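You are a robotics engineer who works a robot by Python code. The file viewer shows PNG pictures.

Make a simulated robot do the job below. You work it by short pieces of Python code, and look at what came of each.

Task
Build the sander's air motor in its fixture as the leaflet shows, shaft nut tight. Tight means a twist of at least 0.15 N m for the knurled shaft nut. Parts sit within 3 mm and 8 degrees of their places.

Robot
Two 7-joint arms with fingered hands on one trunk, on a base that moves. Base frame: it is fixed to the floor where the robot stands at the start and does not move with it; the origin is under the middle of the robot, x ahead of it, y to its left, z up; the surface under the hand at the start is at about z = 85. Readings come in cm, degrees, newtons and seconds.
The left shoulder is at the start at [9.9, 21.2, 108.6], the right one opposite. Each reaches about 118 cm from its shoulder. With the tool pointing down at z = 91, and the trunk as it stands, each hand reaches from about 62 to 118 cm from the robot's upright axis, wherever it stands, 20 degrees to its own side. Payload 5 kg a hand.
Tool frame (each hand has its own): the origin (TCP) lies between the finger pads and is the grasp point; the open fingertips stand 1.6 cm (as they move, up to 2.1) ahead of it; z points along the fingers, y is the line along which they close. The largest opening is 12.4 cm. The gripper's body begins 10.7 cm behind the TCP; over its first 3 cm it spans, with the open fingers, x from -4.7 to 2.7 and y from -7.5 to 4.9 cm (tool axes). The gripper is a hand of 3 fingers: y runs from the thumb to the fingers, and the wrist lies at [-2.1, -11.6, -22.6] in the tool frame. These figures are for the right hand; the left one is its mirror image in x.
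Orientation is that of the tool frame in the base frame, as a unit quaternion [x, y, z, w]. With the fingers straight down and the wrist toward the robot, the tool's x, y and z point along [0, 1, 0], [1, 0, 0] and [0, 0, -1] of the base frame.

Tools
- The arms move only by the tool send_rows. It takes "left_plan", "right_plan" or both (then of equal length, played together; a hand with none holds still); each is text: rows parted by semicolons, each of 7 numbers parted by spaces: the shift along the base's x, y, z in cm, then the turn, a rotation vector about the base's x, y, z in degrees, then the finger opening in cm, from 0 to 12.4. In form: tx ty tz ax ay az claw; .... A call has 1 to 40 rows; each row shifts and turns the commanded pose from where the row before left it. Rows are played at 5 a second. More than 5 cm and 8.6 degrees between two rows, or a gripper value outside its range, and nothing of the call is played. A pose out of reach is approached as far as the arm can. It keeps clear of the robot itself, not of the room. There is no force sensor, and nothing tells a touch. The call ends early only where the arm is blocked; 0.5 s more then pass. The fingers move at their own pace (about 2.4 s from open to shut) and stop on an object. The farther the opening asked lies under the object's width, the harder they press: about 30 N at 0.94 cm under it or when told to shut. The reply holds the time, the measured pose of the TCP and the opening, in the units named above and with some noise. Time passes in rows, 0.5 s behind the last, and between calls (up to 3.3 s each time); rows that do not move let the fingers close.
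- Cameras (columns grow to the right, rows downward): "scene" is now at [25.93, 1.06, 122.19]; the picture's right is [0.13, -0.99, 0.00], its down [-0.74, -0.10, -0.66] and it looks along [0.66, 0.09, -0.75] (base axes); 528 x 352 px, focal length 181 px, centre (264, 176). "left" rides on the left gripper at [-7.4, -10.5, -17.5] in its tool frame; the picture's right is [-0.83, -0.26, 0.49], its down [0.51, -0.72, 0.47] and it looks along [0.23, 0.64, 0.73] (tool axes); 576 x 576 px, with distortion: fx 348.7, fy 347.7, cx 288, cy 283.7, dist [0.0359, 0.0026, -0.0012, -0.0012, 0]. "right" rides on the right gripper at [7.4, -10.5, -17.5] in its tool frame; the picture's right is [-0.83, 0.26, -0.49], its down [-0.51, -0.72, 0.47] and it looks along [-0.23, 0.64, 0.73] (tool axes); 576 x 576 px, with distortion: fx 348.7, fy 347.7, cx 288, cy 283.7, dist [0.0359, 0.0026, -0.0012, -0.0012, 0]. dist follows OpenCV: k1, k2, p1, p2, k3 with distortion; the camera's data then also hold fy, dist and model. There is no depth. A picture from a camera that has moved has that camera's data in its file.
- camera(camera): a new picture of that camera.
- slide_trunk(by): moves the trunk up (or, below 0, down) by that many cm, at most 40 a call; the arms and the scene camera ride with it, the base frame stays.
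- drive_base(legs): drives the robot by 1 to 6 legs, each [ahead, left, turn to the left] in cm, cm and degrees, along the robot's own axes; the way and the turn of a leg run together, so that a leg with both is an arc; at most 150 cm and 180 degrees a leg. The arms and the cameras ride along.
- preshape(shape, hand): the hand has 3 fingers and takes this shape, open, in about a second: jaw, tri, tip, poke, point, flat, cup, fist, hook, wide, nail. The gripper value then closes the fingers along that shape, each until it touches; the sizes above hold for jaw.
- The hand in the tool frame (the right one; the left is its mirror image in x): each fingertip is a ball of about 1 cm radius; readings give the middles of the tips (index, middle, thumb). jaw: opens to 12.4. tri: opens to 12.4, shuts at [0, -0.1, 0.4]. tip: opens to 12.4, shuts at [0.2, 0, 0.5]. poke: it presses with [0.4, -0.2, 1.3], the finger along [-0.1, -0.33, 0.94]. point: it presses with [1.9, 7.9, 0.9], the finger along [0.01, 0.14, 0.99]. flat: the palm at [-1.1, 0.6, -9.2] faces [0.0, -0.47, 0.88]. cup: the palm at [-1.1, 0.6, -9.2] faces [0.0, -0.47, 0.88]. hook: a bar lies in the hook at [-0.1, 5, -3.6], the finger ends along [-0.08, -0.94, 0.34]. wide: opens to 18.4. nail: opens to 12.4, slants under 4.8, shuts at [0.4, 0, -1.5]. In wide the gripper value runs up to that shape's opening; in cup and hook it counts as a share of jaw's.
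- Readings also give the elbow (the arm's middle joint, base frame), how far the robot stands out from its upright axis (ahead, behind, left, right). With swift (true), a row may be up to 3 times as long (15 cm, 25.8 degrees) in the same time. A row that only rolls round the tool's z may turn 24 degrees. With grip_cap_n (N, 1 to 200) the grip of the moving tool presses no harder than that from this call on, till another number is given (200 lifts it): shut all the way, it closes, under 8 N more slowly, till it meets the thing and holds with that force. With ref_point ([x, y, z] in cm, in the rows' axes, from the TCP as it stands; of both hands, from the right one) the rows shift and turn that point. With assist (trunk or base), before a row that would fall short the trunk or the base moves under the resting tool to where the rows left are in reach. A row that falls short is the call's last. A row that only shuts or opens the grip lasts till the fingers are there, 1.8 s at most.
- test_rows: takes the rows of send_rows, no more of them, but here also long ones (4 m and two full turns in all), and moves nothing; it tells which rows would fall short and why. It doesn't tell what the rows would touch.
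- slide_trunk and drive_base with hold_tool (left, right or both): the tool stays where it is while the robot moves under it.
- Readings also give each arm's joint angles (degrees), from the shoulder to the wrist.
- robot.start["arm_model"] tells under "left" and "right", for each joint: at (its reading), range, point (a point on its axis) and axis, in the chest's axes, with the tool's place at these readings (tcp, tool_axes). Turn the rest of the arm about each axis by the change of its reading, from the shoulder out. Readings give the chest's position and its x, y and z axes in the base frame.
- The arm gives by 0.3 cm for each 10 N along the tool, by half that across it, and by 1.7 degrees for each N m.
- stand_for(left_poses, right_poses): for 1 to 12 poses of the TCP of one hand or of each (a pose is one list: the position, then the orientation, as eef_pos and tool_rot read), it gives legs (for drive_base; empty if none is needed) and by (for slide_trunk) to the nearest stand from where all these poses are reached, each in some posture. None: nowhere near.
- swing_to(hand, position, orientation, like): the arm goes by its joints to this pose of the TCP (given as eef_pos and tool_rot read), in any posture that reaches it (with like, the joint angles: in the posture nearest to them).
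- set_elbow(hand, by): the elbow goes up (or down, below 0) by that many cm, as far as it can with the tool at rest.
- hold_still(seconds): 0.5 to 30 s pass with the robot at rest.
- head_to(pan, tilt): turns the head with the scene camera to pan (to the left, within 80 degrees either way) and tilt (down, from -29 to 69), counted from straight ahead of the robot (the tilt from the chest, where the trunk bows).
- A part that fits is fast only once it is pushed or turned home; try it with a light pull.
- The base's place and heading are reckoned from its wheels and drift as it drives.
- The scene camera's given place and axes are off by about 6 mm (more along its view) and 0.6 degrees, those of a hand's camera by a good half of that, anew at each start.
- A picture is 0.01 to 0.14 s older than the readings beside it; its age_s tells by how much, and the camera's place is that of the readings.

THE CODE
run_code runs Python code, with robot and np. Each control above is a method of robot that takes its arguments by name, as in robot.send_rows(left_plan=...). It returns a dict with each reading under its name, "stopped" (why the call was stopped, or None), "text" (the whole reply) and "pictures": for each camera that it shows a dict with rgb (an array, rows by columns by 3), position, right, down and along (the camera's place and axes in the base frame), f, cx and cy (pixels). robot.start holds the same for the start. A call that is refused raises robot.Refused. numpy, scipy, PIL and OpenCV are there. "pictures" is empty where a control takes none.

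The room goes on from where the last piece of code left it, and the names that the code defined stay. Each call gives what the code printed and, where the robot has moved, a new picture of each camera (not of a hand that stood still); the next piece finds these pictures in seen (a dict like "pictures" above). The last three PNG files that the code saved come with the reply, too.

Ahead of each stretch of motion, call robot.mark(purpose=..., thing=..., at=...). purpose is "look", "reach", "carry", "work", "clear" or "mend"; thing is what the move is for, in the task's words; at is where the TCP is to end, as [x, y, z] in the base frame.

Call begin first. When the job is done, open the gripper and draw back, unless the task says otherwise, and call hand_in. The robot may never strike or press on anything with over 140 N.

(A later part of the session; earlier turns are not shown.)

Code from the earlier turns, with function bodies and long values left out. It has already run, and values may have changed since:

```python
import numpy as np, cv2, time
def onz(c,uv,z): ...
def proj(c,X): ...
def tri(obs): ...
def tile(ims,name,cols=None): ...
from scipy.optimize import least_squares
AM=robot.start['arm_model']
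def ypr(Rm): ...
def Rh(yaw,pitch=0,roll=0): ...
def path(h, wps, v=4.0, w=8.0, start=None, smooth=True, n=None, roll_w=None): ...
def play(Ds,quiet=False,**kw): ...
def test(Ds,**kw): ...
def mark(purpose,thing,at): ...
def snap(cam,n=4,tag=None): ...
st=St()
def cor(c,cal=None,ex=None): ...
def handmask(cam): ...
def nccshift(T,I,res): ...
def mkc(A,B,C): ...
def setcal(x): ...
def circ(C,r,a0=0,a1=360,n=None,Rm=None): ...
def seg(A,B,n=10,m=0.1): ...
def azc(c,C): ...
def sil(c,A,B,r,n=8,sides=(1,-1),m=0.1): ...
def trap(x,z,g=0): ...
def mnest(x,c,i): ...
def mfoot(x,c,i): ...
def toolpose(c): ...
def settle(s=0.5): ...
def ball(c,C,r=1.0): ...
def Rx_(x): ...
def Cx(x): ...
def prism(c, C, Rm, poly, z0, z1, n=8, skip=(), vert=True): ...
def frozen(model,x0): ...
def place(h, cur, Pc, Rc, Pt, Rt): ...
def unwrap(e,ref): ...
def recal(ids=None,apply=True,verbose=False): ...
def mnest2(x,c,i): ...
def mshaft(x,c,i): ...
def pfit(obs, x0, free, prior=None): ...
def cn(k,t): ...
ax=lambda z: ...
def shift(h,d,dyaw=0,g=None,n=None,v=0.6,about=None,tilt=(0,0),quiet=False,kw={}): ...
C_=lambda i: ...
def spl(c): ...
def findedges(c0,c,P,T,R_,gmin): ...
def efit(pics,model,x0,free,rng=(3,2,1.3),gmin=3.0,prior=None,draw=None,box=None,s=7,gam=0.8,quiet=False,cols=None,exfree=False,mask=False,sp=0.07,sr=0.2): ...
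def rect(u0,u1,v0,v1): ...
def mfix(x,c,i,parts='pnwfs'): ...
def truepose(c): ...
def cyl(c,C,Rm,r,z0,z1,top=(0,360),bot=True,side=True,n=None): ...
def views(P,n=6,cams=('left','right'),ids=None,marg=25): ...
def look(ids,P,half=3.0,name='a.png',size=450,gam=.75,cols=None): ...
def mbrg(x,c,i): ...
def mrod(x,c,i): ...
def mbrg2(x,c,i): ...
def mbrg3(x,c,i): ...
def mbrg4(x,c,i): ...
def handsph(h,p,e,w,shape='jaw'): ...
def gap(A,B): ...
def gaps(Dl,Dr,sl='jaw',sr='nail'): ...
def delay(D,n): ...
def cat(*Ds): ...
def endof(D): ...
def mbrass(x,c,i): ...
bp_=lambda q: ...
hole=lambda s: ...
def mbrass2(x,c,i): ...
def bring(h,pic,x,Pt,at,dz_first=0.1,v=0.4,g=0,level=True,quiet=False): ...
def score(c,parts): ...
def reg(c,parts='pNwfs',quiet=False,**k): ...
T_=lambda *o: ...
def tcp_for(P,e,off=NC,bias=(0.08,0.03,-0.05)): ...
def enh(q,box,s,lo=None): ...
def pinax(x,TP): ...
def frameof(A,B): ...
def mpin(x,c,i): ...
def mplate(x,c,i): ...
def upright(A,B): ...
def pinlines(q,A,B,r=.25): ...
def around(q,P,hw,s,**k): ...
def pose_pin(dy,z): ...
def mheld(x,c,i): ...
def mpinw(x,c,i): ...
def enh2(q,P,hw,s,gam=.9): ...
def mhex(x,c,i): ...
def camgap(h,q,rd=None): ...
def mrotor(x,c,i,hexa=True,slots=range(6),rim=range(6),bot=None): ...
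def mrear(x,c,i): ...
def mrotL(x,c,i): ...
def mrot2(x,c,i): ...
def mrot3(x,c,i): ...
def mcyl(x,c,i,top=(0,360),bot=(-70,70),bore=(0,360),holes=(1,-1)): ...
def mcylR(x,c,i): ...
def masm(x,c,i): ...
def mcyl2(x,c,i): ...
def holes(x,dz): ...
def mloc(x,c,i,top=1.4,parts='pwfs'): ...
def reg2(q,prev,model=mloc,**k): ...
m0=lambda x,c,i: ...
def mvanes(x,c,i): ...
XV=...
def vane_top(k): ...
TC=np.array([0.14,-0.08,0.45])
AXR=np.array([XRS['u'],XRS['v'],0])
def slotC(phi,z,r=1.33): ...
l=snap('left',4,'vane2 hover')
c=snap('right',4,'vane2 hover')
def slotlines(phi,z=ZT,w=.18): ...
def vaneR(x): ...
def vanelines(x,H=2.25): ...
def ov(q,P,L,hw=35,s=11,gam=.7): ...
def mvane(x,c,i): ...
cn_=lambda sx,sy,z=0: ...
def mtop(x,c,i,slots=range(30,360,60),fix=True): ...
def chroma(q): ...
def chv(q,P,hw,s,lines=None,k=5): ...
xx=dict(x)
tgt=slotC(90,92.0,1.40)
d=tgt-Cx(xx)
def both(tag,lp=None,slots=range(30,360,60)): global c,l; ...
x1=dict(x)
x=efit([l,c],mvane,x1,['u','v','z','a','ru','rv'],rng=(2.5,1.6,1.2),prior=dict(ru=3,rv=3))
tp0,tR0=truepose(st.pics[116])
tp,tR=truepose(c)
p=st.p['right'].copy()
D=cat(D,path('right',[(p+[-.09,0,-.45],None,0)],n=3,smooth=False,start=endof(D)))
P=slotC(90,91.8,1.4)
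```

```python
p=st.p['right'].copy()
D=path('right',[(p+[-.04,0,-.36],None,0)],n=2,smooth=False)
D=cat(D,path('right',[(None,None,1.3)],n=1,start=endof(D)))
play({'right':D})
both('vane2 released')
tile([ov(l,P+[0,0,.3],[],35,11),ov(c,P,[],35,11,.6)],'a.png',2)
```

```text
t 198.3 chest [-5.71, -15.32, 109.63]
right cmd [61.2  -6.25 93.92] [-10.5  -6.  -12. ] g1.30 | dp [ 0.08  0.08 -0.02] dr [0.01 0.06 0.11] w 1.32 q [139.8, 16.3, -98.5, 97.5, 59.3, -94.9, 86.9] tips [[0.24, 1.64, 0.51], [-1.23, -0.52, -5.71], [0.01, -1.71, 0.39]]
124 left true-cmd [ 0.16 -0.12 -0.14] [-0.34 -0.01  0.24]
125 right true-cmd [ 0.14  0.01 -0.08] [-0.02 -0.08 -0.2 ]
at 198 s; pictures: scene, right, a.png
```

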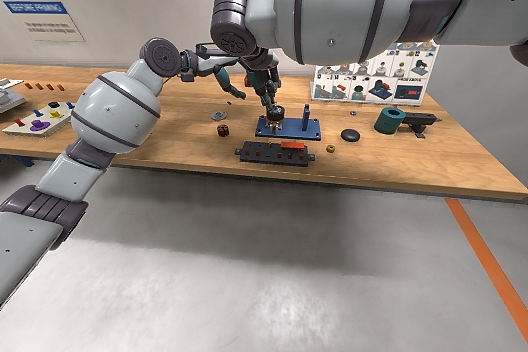

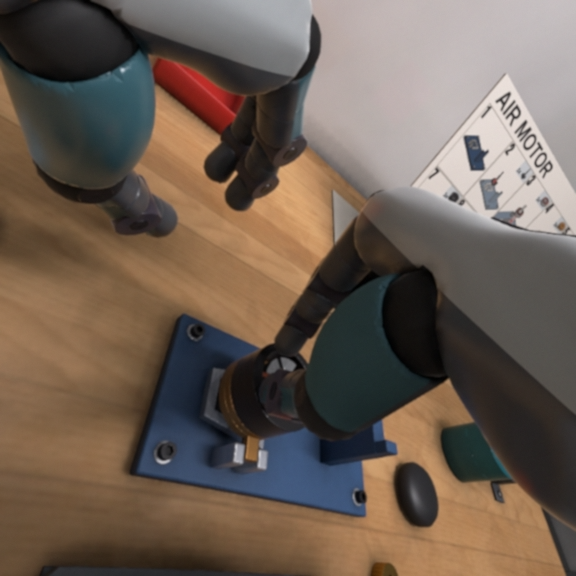

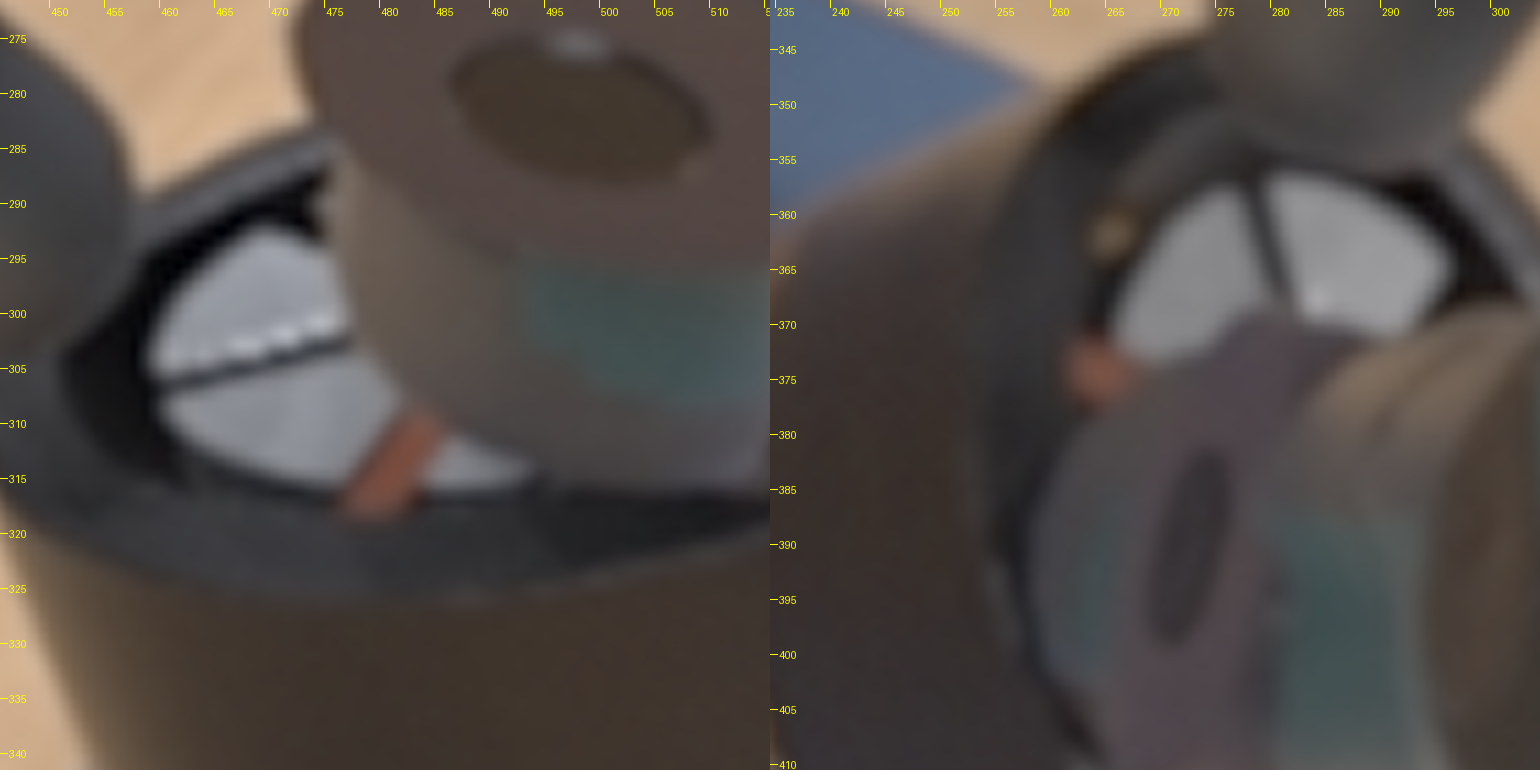

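```python
eV=np.array([-10.5,-6,-12])
def vgrip(k,side,bias=(0,0,-0.1)): # side +1: pinch toward +v edge
    return vane_top(k)+[0.07,-0.08+side*0.13,0.02]-np.array(bias)
p=vgrip(3,-1); print(p)
q=st.p['right']
mark('reach','vane',p)
D=path('right',[(q+[0,.25,1.6],None,1.3),(q+[-3,.6,2.6],None,1.3),((50,-9,94),eV,1.3),(p+[.4,.1,3.4],eV,1.3),(p+[0,0,1.8],eV,1.3)],v=2.8)
D=cat(D,path('right',[(p,eV,1.3)],v=.7,smooth=False,start=endof(D)))
play({'right':D})
both('vane3 at') if False else None
c=snap('right',4,'vane3 at'); reg(c,'pNwfst')
l=snap('left',5,'1 vane in'); l['ex']=st.pics[124]['ex'].copy(); efit([l],mtop,{},[],exfree=True,mask=True,rng=(2.5,1.6,1.1),sp=.1,quiet=True)
x=dict(XV); x['ks']=[0,1]
x=efit([c],mvanes,x,['u','v'],quiet=False)
tp,tR=truepose(c); print('pinch',tp+tR@TC,'tcp',tp,vane_top(3))
tile([enh2(c,vane_top(3),40,9),ov(l,AXR+[0,0,91.8],slotlines(90),45,8)],'a.png')
```

```text
[ 45.42 -10.73  87.87]
t 201.6 chest [-5.95, -15.3, 110.24]
right cmd [ 45.42 -10.73  87.87] [-10.5  -6.  -12. ] g1.30 | dp [-0.06  0.16  0.16] dr [ 0.06 -0.04  0.12] w 1.29 q [140.8, 22.2, -104.1, 123.4, 60.3, -100.8, 106.8] tips [[0.24, 1.64, 0.51], [-1.31, -0.41, -5.7], [0.01, -1.71, 0.39]]
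reg 126 right score 103 true-cmd [0.06 0.1  0.21] [ 0.13  0.16 -0.01]
u=45.324(0.01) v=-1.502(0.01) | n [(36, 36)] med 0.18 
pinch [ 45.46 -10.58  87.61] tcp [ 45.48 -10.63  88.08] [ 45.35 -10.52  87.75]
at 202 s; pictures: scene, right, a.png
```

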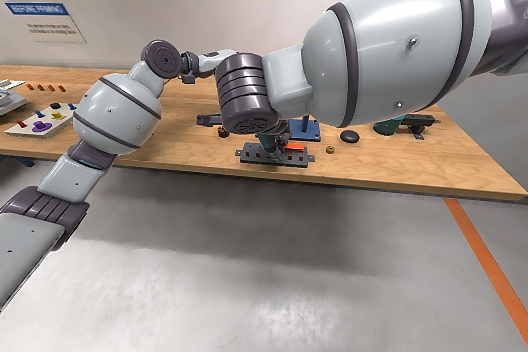

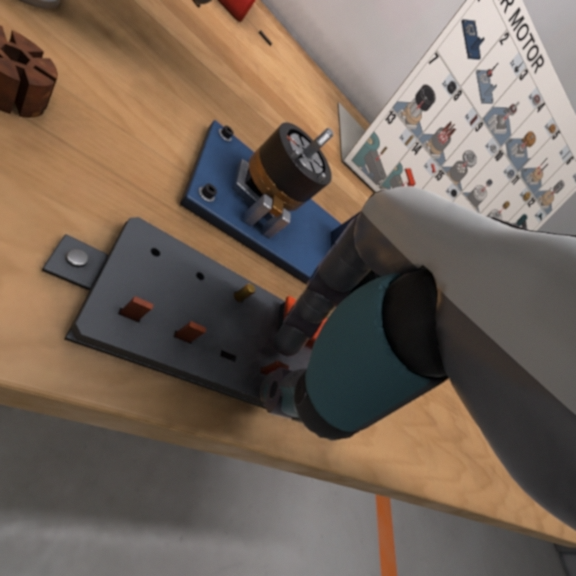

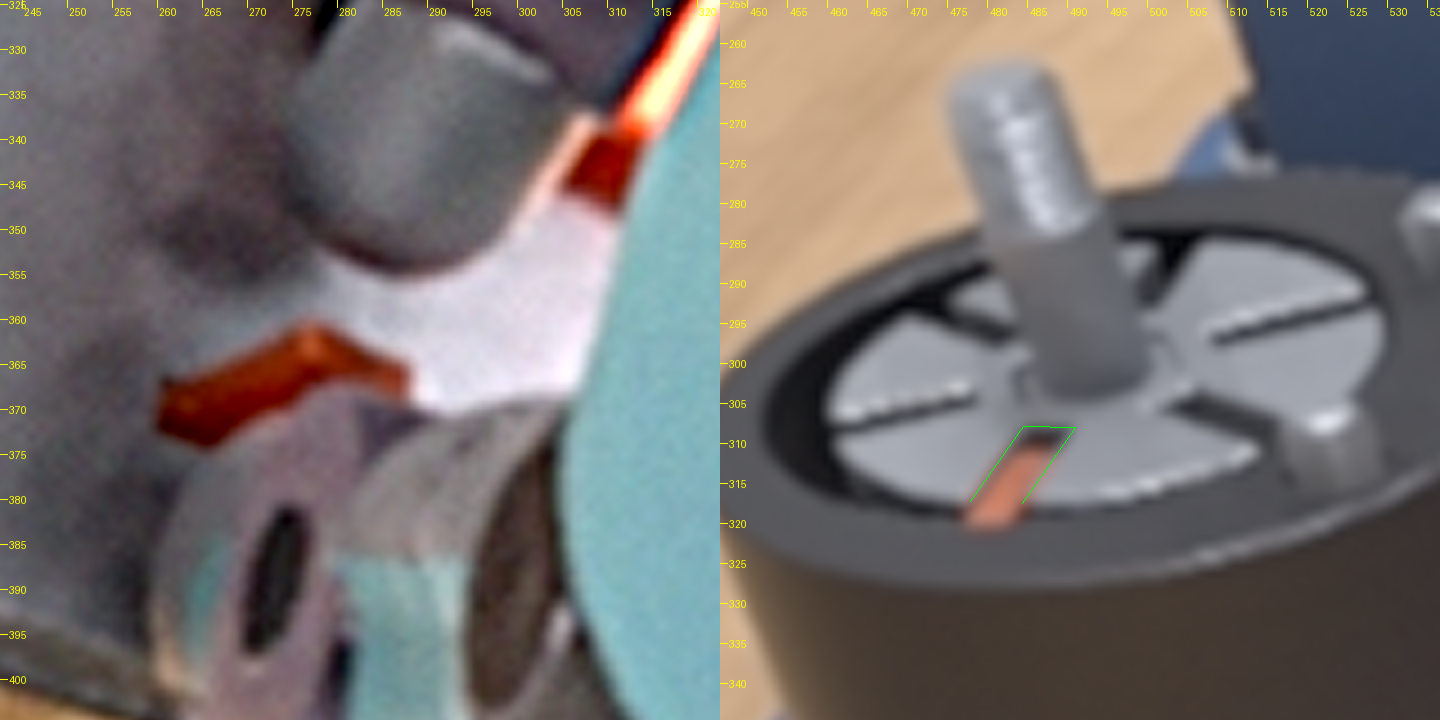

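```python
c2=snap('right',4,'vane3 at b'); reg(c2,'pNwfst')
print(views((49.5,-13,87.5),12))
cc=cor(c2);tp,tR=truepose(c2)
ids=[v[1] for v in views((49.5,-13,87.5),30)]
print(ids)
look(ids[:6],(49.5,-13,87.3),5.5,'a.png',size=520,cols=3)
```

```text
reg 128 right score 104 true-cmd [0.06 0.1  0.21] [ 0.13  0.16 -0.  ]
[(19.3, 36, 'r', [39, 511], -144, 84), (21.1, 86, 'r', [133, 452], -6, 66), (21.3, 88, 'r', [129, 435], -1, 66), (21.9, 63, 'r', [86, 346], 112, 64), (22.3, 61, 'r', [88, 346], 113, 64), (22.5, 50, 'l', [520, 349], -107, 75), (22.6, 66, 'r', [87, 348], 113, 64), (22.9, 55, 'r', [157, 522], -24, 77), (23.0, 34, 'r', [43, 504], -147, 84), (23.3, 48, 'l', [514, 353], -106, 76), (23.4, 59, 'r', [90, 343], 118, 69), (23.5, 57, 'r', [90, 343], 118, 69)]
[36, 86, 88, 63, 61, 50, 66, 55, 34, 48, 59, 57, 78, 73, 32, 71, 46, 69, 17, 98, 44, 96, 42, 15, 75, 13, 100, 94, 39, 27]
at 202 s; pictures: a.png
```

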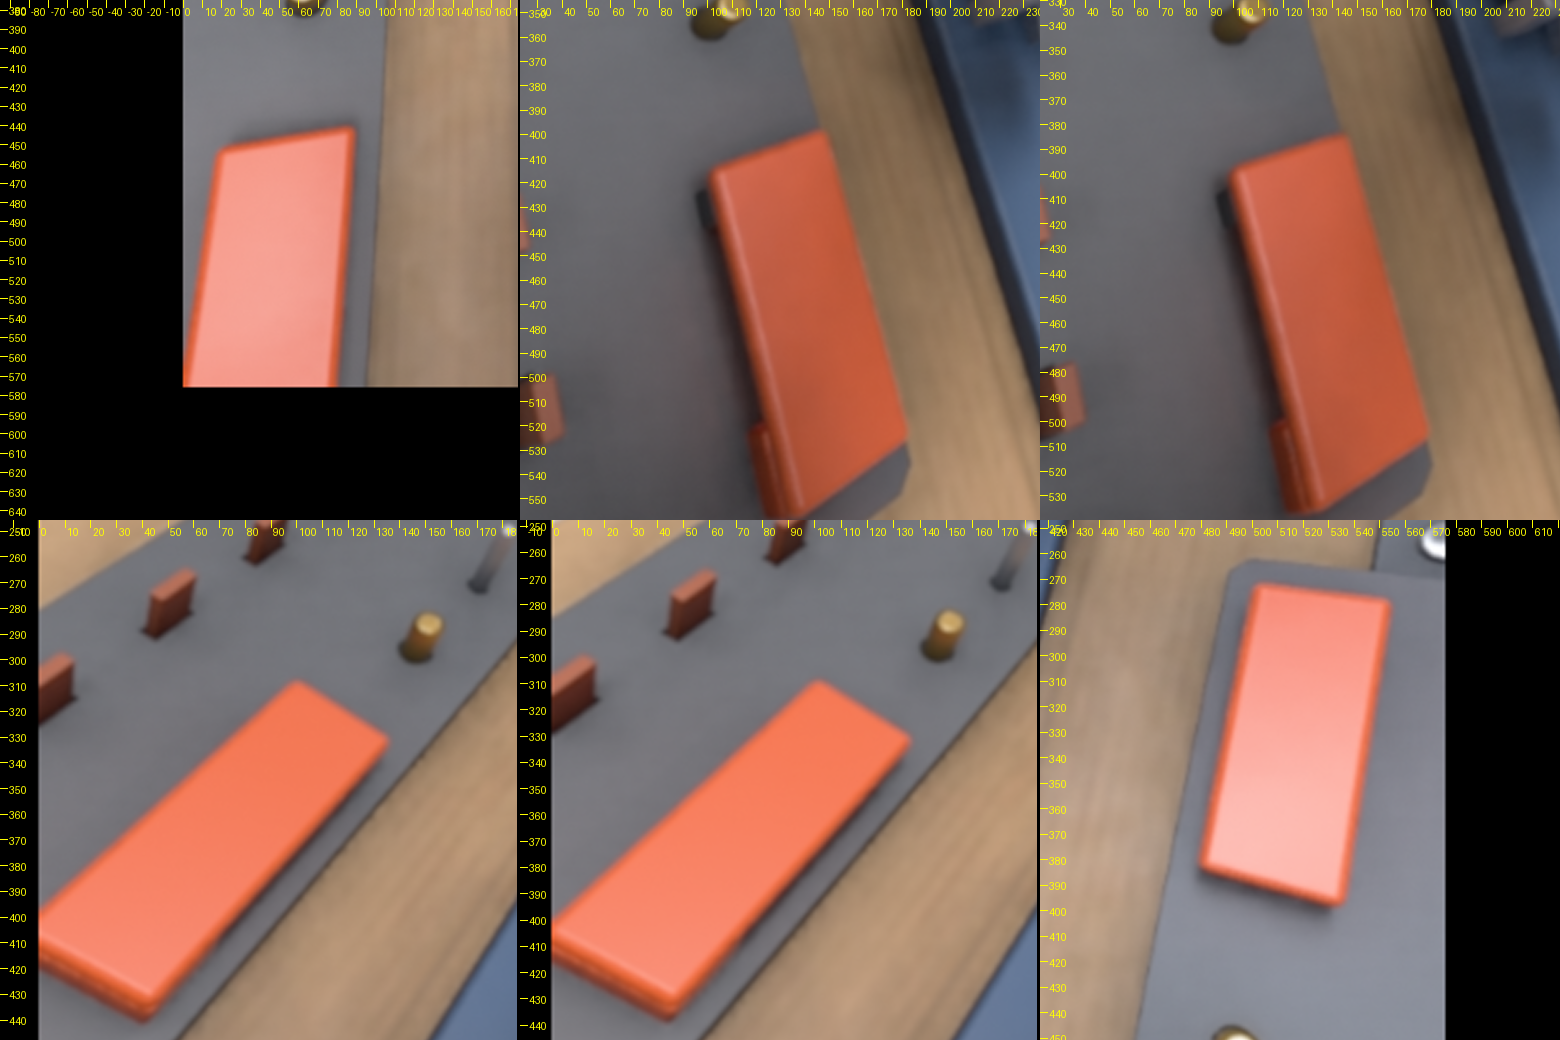

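```python
def mlev(x,c,i):
    C=Cx(x);Rm=Rx_(x);V=[C+Rm@np.r_[q,0] for q in rect(-x['w']/2,x['w']/2,-x['l']/2,x['l']/2)]
    return [seg(V[k],V[(k+1)%4],n,.08) for k,n in enumerate([8,20,8,20])]
P_=[st.pics[i] for i in (86,63,50,55,88)]
print(['ex' in q for q in P_])
print(tri([(cor(st.pics[86]),(101,415)),(cor(st.pics[63]),(101,308)),(cor(st.pics[50]),(535,398))]))
print(tri([(cor(st.pics[86]),(148,398)),(cor(st.pics[63]),(137,331)),(cor(st.pics[50]),(478,383))]))
print(tri([(cor(st.pics[86]),(182,521)),(cor(st.pics[63]),(42,433)),(cor(st.pics[50]),(500,271))]))
XL=efit(P_,mlev,dict(u=49.7,v=-13.6,z=87.7,a=0,w=2.8,l=7.2,ru=0,rv=0),['u','v','z','a','w','l','ru'],rng=(6,4,2.5,1.5),draw='a.png',s=6,cols=3)
print('index ball',tp+tR@[.24,1.64,.51])
```

```text
[True, True, True, True, True]
(array([ 48.57, -10.73,  87.46]), [0.04, 0.04, 0.01])
(array([ 50.99, -10.69,  87.46]), [0.04, 0.03, 0.05])
(array([ 50.98, -17.18,  87.51]), [0.09, 0.09, 0.09])
u=49.764(0.00) v=-13.826(0.01) z=87.487(0.01) a=0.179(0.08) w=2.485(0.00) l=6.885(0.01) ru=-0.218(0.21) | n [(45, 56), (45, 56), (55, 56), (29, 56), (46, 56)] med 0.23 
index ball [ 47.17 -10.81  87.7 ]
at 202 s; pictures: a.png
```

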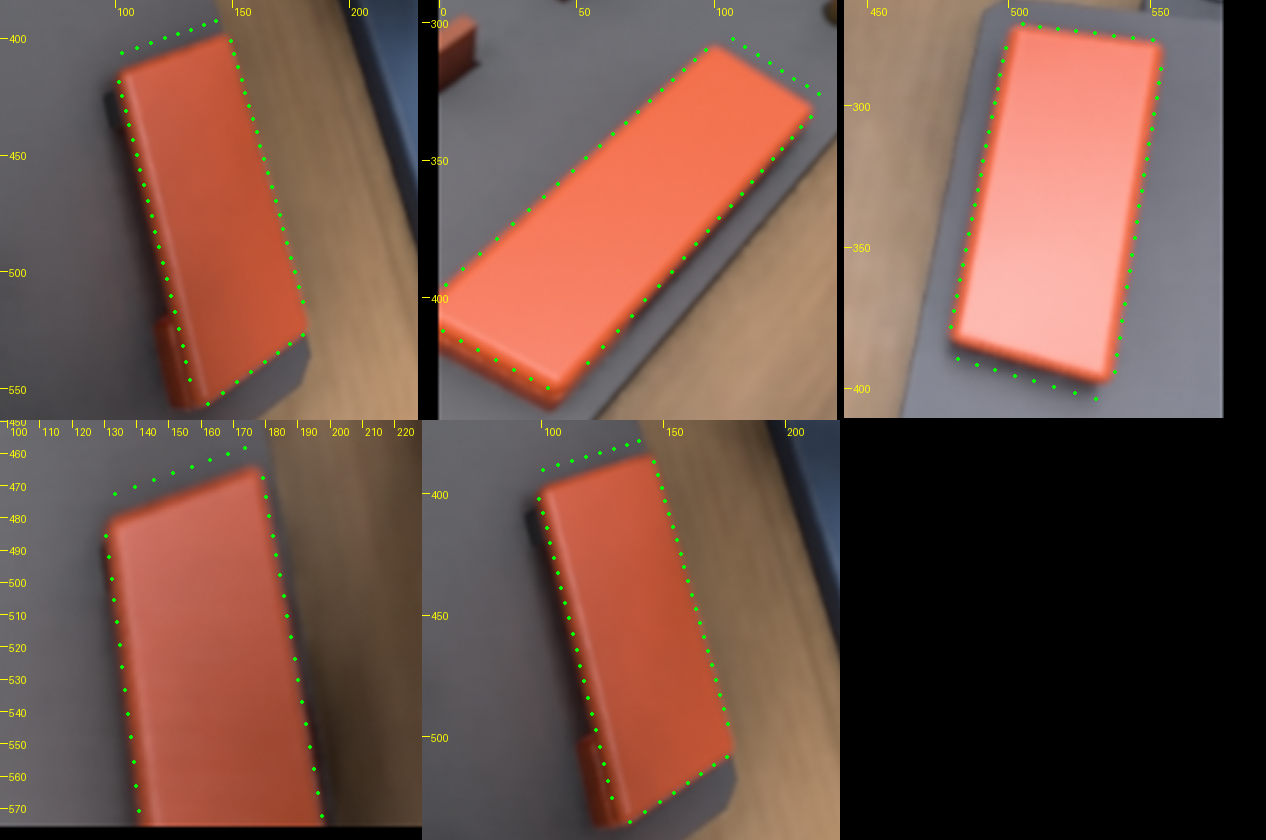

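```python
XL.update(v=-13.97,l=6.55); XL=efit(P_,mlev,XL,['u','v','z','a','w','l','ru'],rng=(3,2,1.5))
p=st.p['right']+[-.06,-.07,-.3]
D=path('right',[(p,None,1.3)],n=1); D=cat(D,path('right',[(None,None,0)],n=1,start=endof(D)))
play({'right':D},grip_cap_n=7)
c=snap('right',4,'vane3 grip'); reg(c,'pNwfst')
tp,tR=truepose(c); print('pinch',tp+tR@TC,'tcp',tp,vane_top(3))
tile([enh2(c,vane_top(3),40,9),around(c,vane_top(3),40,9,gam=.6)],'a.png')
```

```text
u=49.764(0.00) v=-13.987(0.00) z=87.489(0.01) a=0.240(0.07) w=2.486(0.00) l=6.564(0.01) ru=-0.148(0.17) | n [(55, 56), (53, 56), (56, 56), (36, 56), (54, 56)] med 0.2 
t 202.9 chest [-5.92, -15.41, 110.31]
right cmd [ 45.36 -10.8   87.57] [-10.5  -6.  -12. ] g0.00 | dp [-0.05  0.14  0.46] dr [0.16 0.28 0.16] w 0.09 q [140.6, 22.2, -104.1, 123.6, 60.2, -100.8, 106.9] tips [[0.39, 0.86, 0.54], [-1.27, -0.52, -5.85], [-0.07, -0.97, 0.33]]
reg 129 right score 106 true-cmd [-0.09  0.13  0.37] [0.18 0.3  0.09]
pinch [ 45.25 -10.61  87.46] tcp [ 45.27 -10.66  87.94] [ 45.35 -10.52  87.75]
at 203 s; pictures: scene, right, a.png
```

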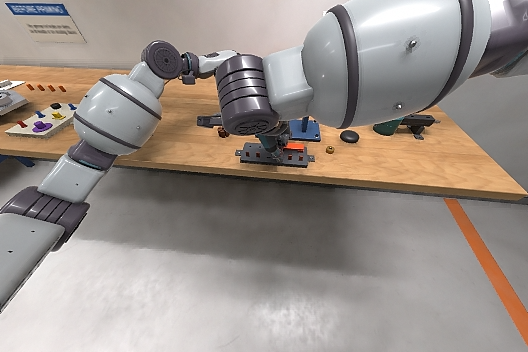

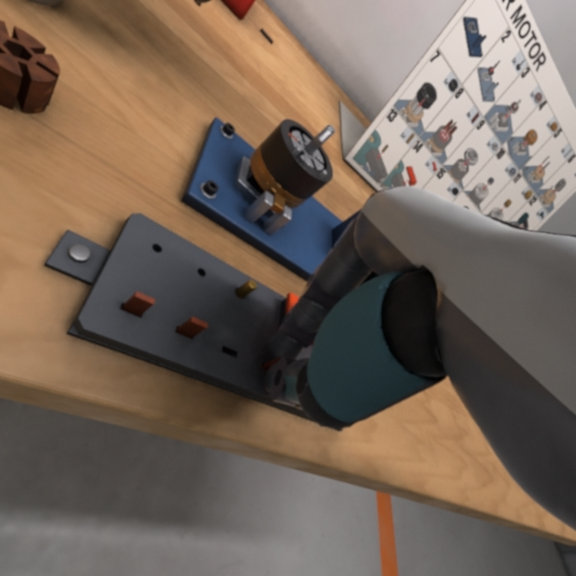

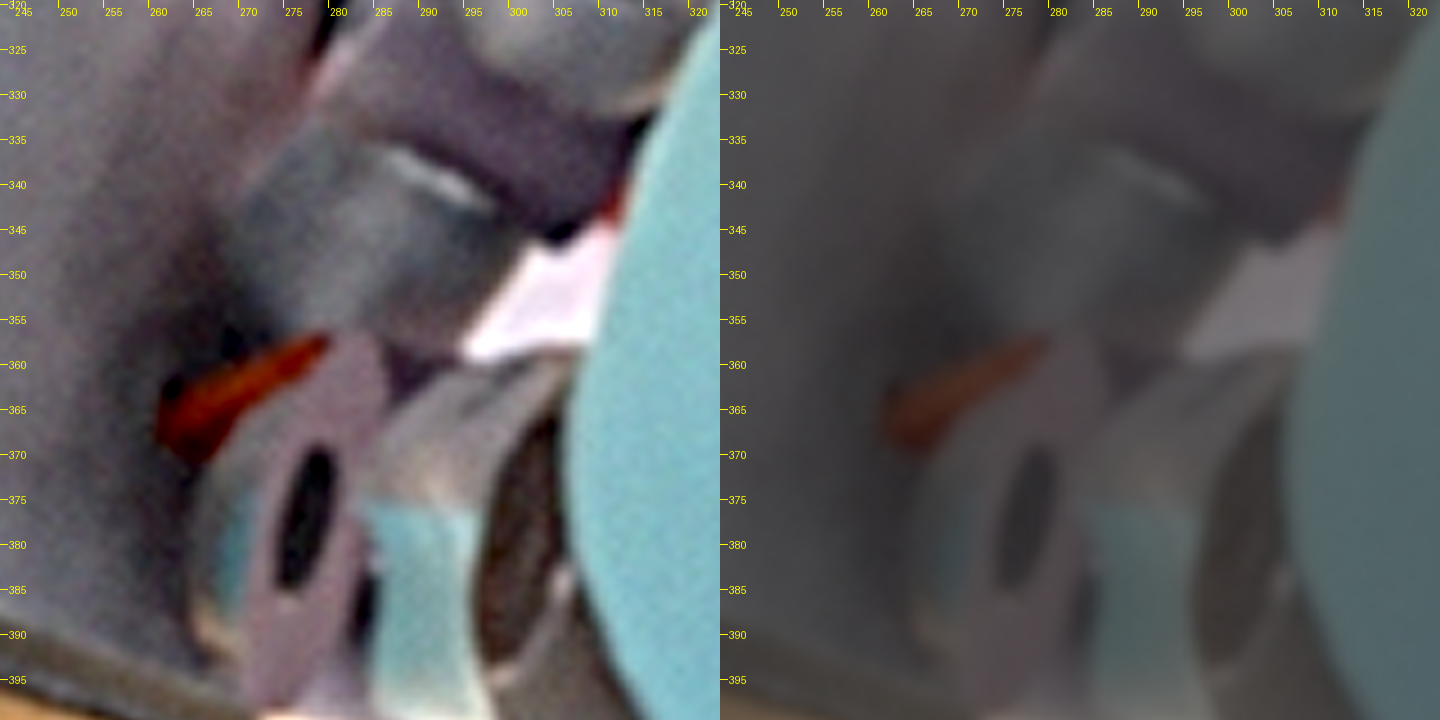

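```python
print(np.array(AM['right']['range'])); print(np.array(AM['left']['range']))
print(st.rd['text'][:1500])
print(test({'right':path('right',[(st.p['right']+[0,0,-.3],None,0)],n=1)}))
```

```text
[[ -66.  170.]
 [ -23.  147.]
 [-147.  147.]
 [   2.  144.]
 [-164.  164.]
 [-115.  115.]
 [-172.  172.]]
[[ -66.  170.]
 [ -23.  147.]
 [-147.  147.]
 [   2.  144.]
 [-164.  164.]
 [-115.  115.]
 [-172.  172.]]
t: 202.9
left_eef_pos: [63.51, 25.77, 94.63]
left_tool_rot: [0.793, 0.529, 0.111, 0.281]
left_gripper_width: 3.13
left_shape: jaw
left_fingertips: [[-0.76, 2.48, 0.4], [1.56, 2.44, 0.46], [-0.01, -2.61, 0.29]]
left_joint angles: [82.7, 40.8, -28.3, 98.4, 78.2, -50.6, -10.2]
left_elbow: [5.84, 43.58, 85.89]
right_eef_pos: [46.23, 5.48, 88.03]
right_tool_rot: [0.645, 0.756, -0.029, 0.111]
right_gripper_width: 0.09
right_shape: tip
right_fingertips: [[0.39, 0.86, 0.54], [-1.27, -0.52, -5.85], [-0.07, -0.97, 0.33]]
right_joint angles: [140.6, 22.2, -104.1, 123.6, 60.2, -100.8, 106.9]
right_elbow: [49.57, -33.84, 119.71]
right joints allow a turn about the tool's z of: [70.0, -270.0]
trunk travel left (down, up): [-27.9, 28.4]
robot x, y, heading: [-13.6, -18.2, 19.7]
stands out: [93.0, 29.7, 60.8, 43.8]
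chest position: [-5.92, -15.41, 110.31]
chest axes: [[0.7615, 0.2756, -0.5866], [-0.3404, 0.9403, -0.0001], [0.5516, 0.1997, 0.8099]]
head pan, tilt: [7.4, 48.6]
every row is in reach
right fingertips at the last pose, as now bent (base frame): [[47.2, 5.8, 86.8], [45.2, 5.2, 93.3], [45.4, 5.1, 86.9]]
at 203 s; pictures: scene
```

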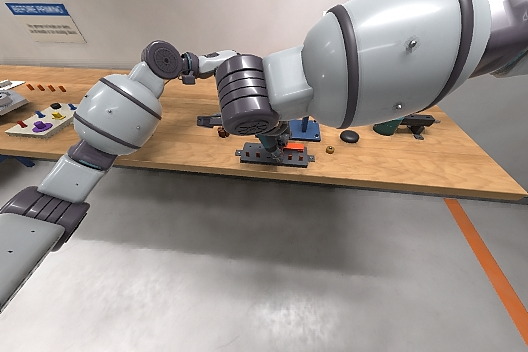

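```python
T=slotC(270,94.9,1.36)+[.07,-.1,0]
D1=path('right',[(st.p['right']+[0,.05,1.7],None,0)],v=0.5,smooth=False)
D2=path('right',[(st.p['right']+[1.5,.2,6.0],None,0),((53,-10.4,T[2]+1.0),None,0),(T+[-1.0,-.8,.6],None,0),(T,None,0)],v=2.6,start=endof(D1))
mark('carry','vane',T)
play({'right':cat(D1,D2)})
both('vane3 hover')
P=slotC(270,91.8,1.4)
tile([ov(l,P+[0,0,.5],[],22,16),ov(c,P,[],22,16,.6),chv(l,P+[0,0,.5],22,16,slotlines(270)),chv(c,P,22,16,slotlines(270),k=7)],'a.png',2)
```

```text
t 206.3 chest [-6.03, -15.43, 110.55]
right cmd [61.15 -9.38 94.9 ] [-10.5  -6.  -12. ] g0.00 | dp [ 0.05 -0.05 -0.07] dr [-0.05  0.16  0.1 ] w 0.01 q [142.0, 19.5, -101.8, 99.8, 60.9, -92.1, 87.1] tips [[0.28, 0.93, 0.5], [-1.23, -0.3, -7.06], [-0.07, -0.97, 0.33]]
130 left true-cmd [0.3  0.05 0.03] [-0.18  0.08  0.31]
131 right true-cmd [ 0.17 -0.13 -0.28] [ 0.01  0.06 -0.02]
at 206 s; pictures: scene, right, a.png
```

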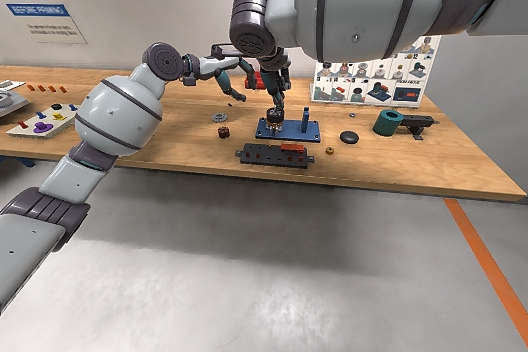

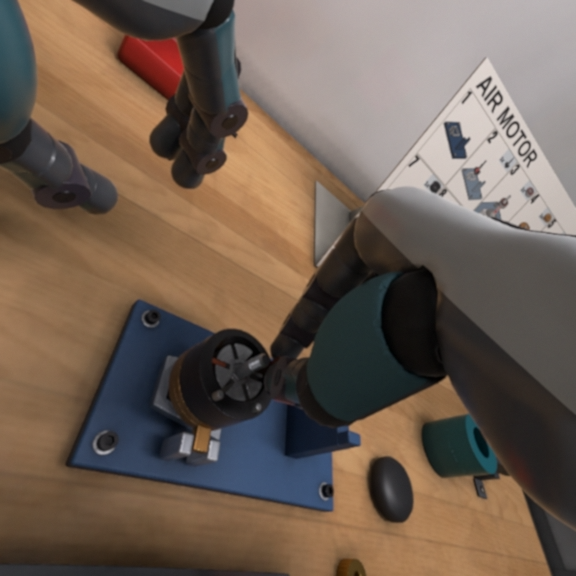

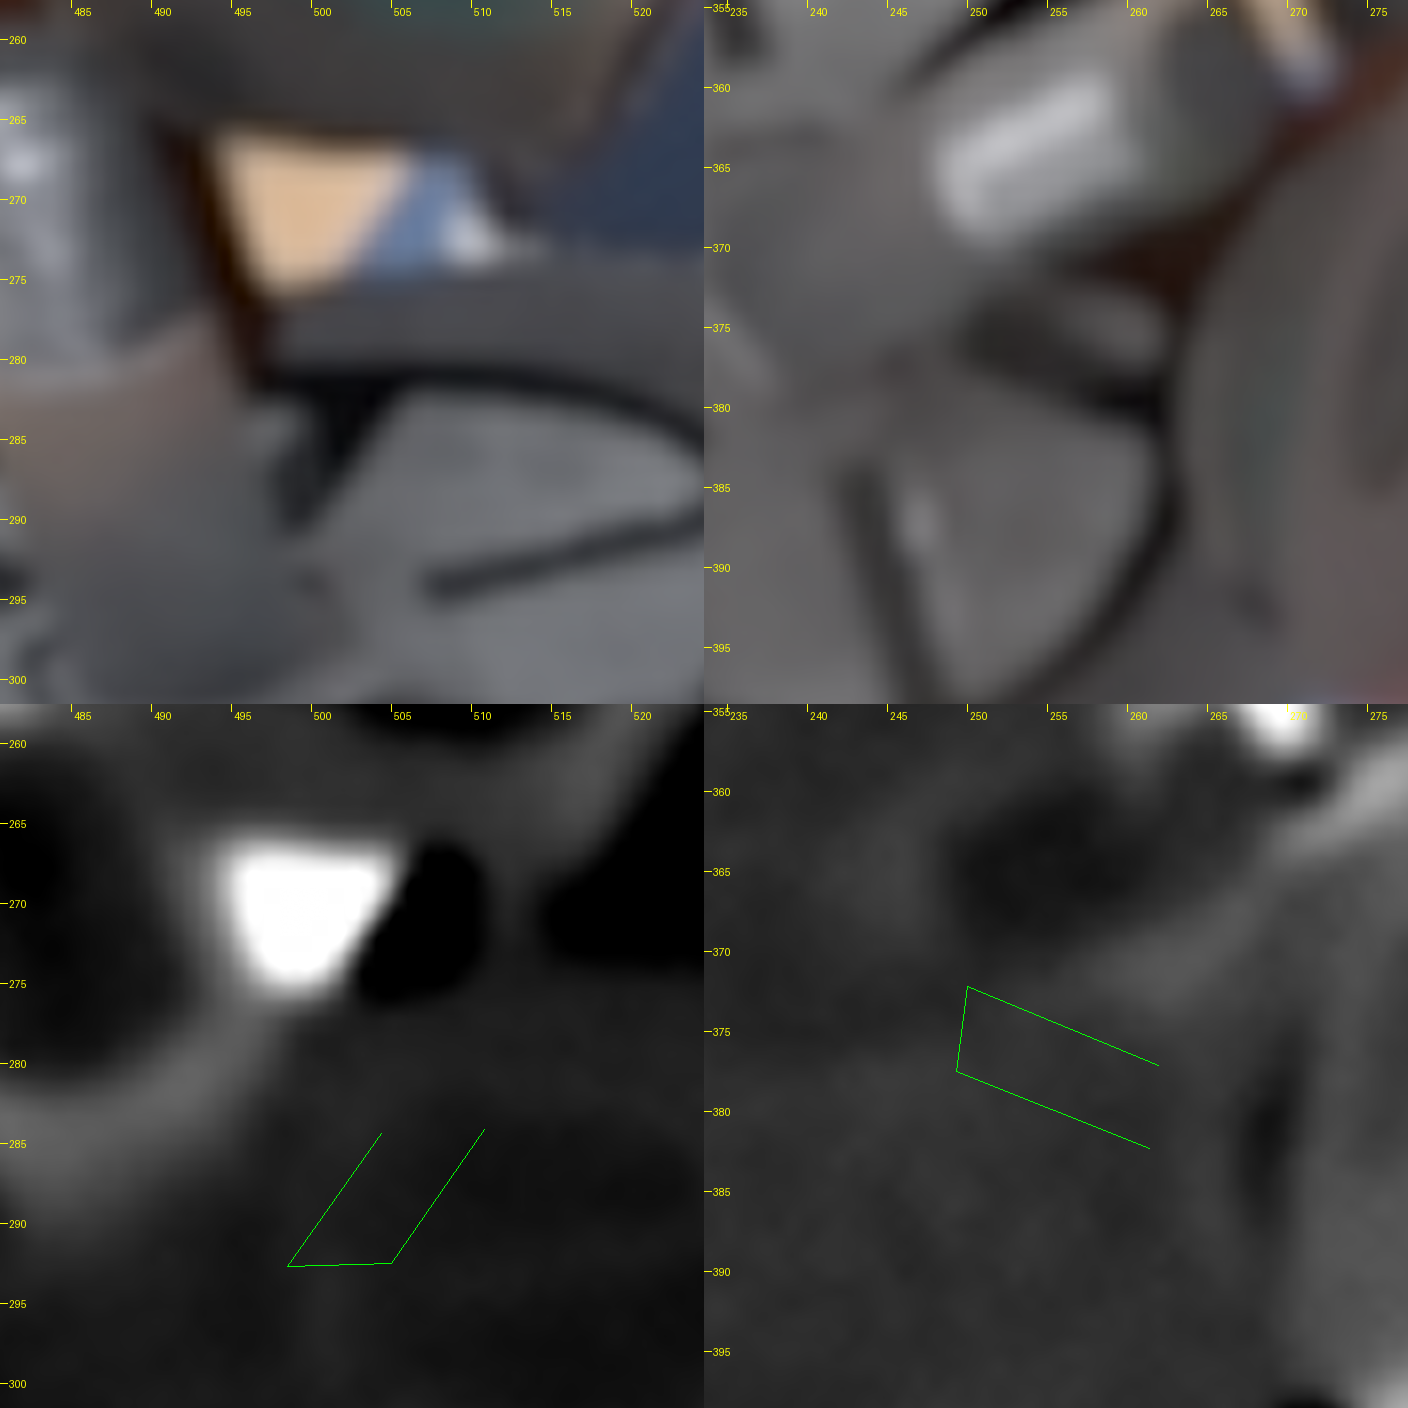

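```python
def regt(q,ref,model=None,rng=(1.8,1.2)):
    model=model or mtop
    st.vk=[0,0];st.vc={};cr=cor(ref);Pm=np.vstack([k[0] for k in model({},cr,0)]);st.vk=None
    uv=proj(cr,Pm);ok=(uv.min(1)>12)&(uv.max(1)<564);iu=np.clip(uv,0,575).astype(int);ok&=handmask(q['cam'])[iu[:,1],iu[:,0]]==0
    Pm=Pm[ok];uv=uv[ok].astype(np.float32)
    q['ex']=np.zeros(6);r0=dict(ref);r0['ex']=np.zeros(6)
    g=lambda a:np.clip(np.asarray(a['rgb']).mean(2),0,255).astype(np.uint8)
    ini=(uv+proj(cor(q),Pm)-proj(cor(r0),Pm)).astype(np.float32)
    p1,s,e=cv2.calcOpticalFlowPyrLK(g(ref),g(q),uv[:,None],ini[:,None].copy(),winSize=(21,21),maxLevel=1,flags=cv2.OPTFLOW_USE_INITIAL_FLOW)
    s=(s[:,0]>0)&(e[:,0]<np.percentile(e[s>0],65))
    so=least_squares(lambda v:np.r_[(proj(cor(q,None,v),Pm[s])-p1[s,0]).ravel(),v/np.array([.15]*3+[.2]*3)],np.zeros(6),loss='cauchy',f_scale=.6)
    q['ex']=so.x; efit([q],model,{},[],exfree=True,mask=True,rng=rng,sp=.12,quiet=True)
    a,b=truepose(q); print(q['id'],q['cam'],'true-cmd',a-q['cp'],ypr(b)-ypr(Rh(*q['ce'])),'trk med %.2f'%np.median(abs(so.fun)))
regt(l,st.pics[114])
LS=sum([slotlines(p) for p in range(30,360,60)],[])
tile([ov(l,P+[0,0,.8],LS,40,9,.6),ov(c,P,LS,40,9,.55),enh2(l,P+[0,0,.8],40,9),enh2(c,P,40,9)],'a.png',2)
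```

```text
130 left true-cmd [ 0.15 -0.11 -0.19] [-0.27 -0.01  0.26] trk med 0.42
at 206 s; pictures: a.png
```

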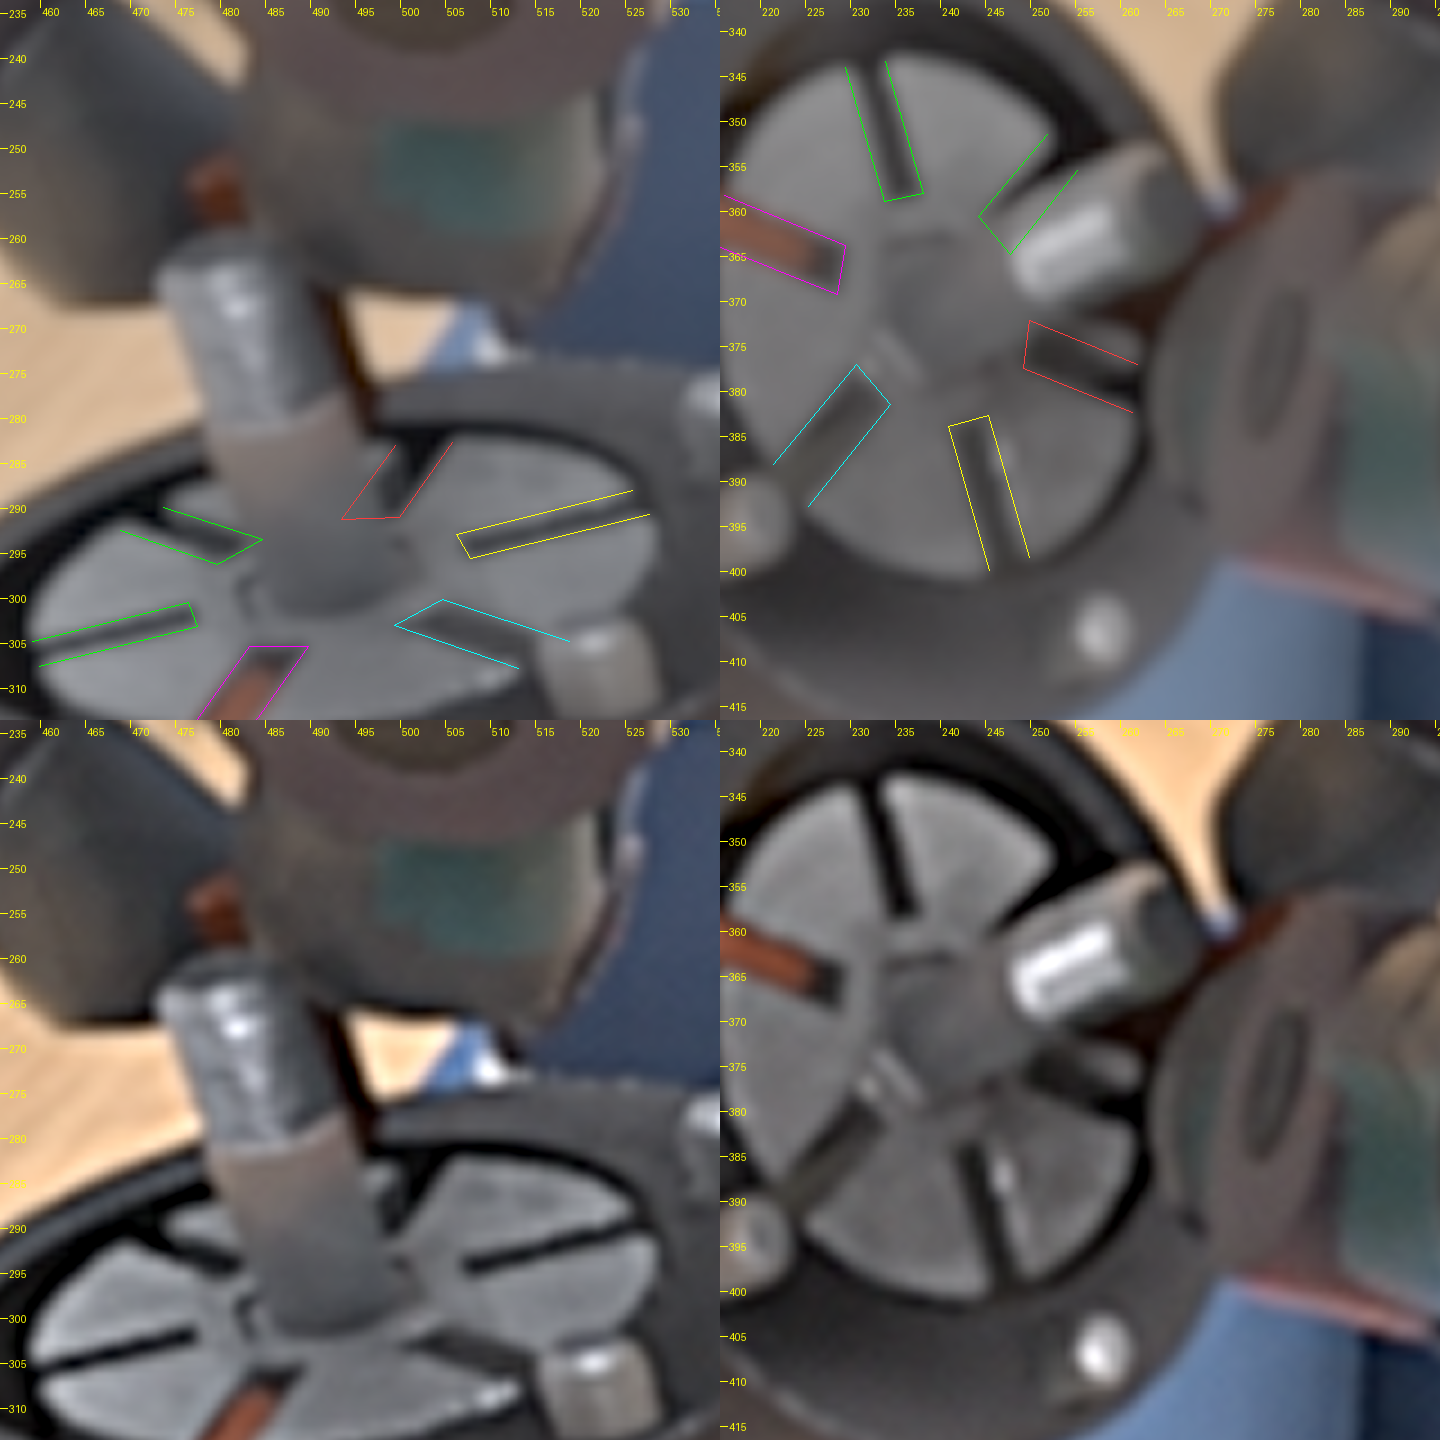

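```python
def vp(x,sx,sy,z): return Cx(x)+vaneR(x)@[sx*.465,sy*.145,z]
def mv3(x,c,i):
    if c['cam']=='left': return [seg(vp(x,1,-1,.05),vp(x,1,-1,.85),8),seg(vp(x,-1,1,x['H']-.35),vp(x,-1,1,x['H']-.05),3),seg(vp(x,-1,1,x['H']),vp(x,-.3,1,x['H']),3),seg(vp(x,1,-1,0),vp(x,.5,-1,0),3)]
    return [seg(vp(x,-.9,-1,0),vp(x,.2,-1,0),6),seg(vp(x,-1,1,1.35),vp(x,-1,1,2.1),7)]
tp,tR=truepose(c); print(tp)
x0=dict(u=61.3,v=-9.35,z=92.1,a=270,ru=0,rv=0,H=2.3)
f_=lambda *a:(lambda x:vp(x,a[0],a[1],x['H'] if a[2]=='H' else a[2]))
x0=pfit([(l,f_(1,-1,0),(497.5,279.5)),(l,f_(-1,1,'H'),(476.5,253.5)),(c,f_(-1,-1,0),(255.5,371.3))],x0,['u','v','z','H','rv'],prior=dict(H=.1,rv=3))
x=efit([l,c],mv3,x0,['u','v','z','a','ru','rv','H'],rng=(1.6,1.2),prior=dict(ru=3,rv=3,a=4,H=.1),draw='b.png',box=22,s=16,gam=.55,gmin=1.5)
tile([ov(l,P+[0,0,1.2],vanelines(x,x['H']),22,16,.55),ov(c,P+[0,0,1],vanelines(x,x['H']),22,16,.5)],'a.png',2)
```

```text
[61.33 -9.51 94.62]
pfit u=61.568 v=-9.516 z=91.925 H=2.396 rv=-1.112 res [ 0.3 -0.2 -0.   0.2 -0.  -0.3]
u=61.502(0.05) v=-9.497(0.09) z=92.012(0.07) a=272.472(1.33) ru=-1.395(2.56) rv=-0.217(1.48) H=2.366(0.09) | n [(17, 17), (13, 13)] med 0.09
at 206 s; pictures: b.png, a.png
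```

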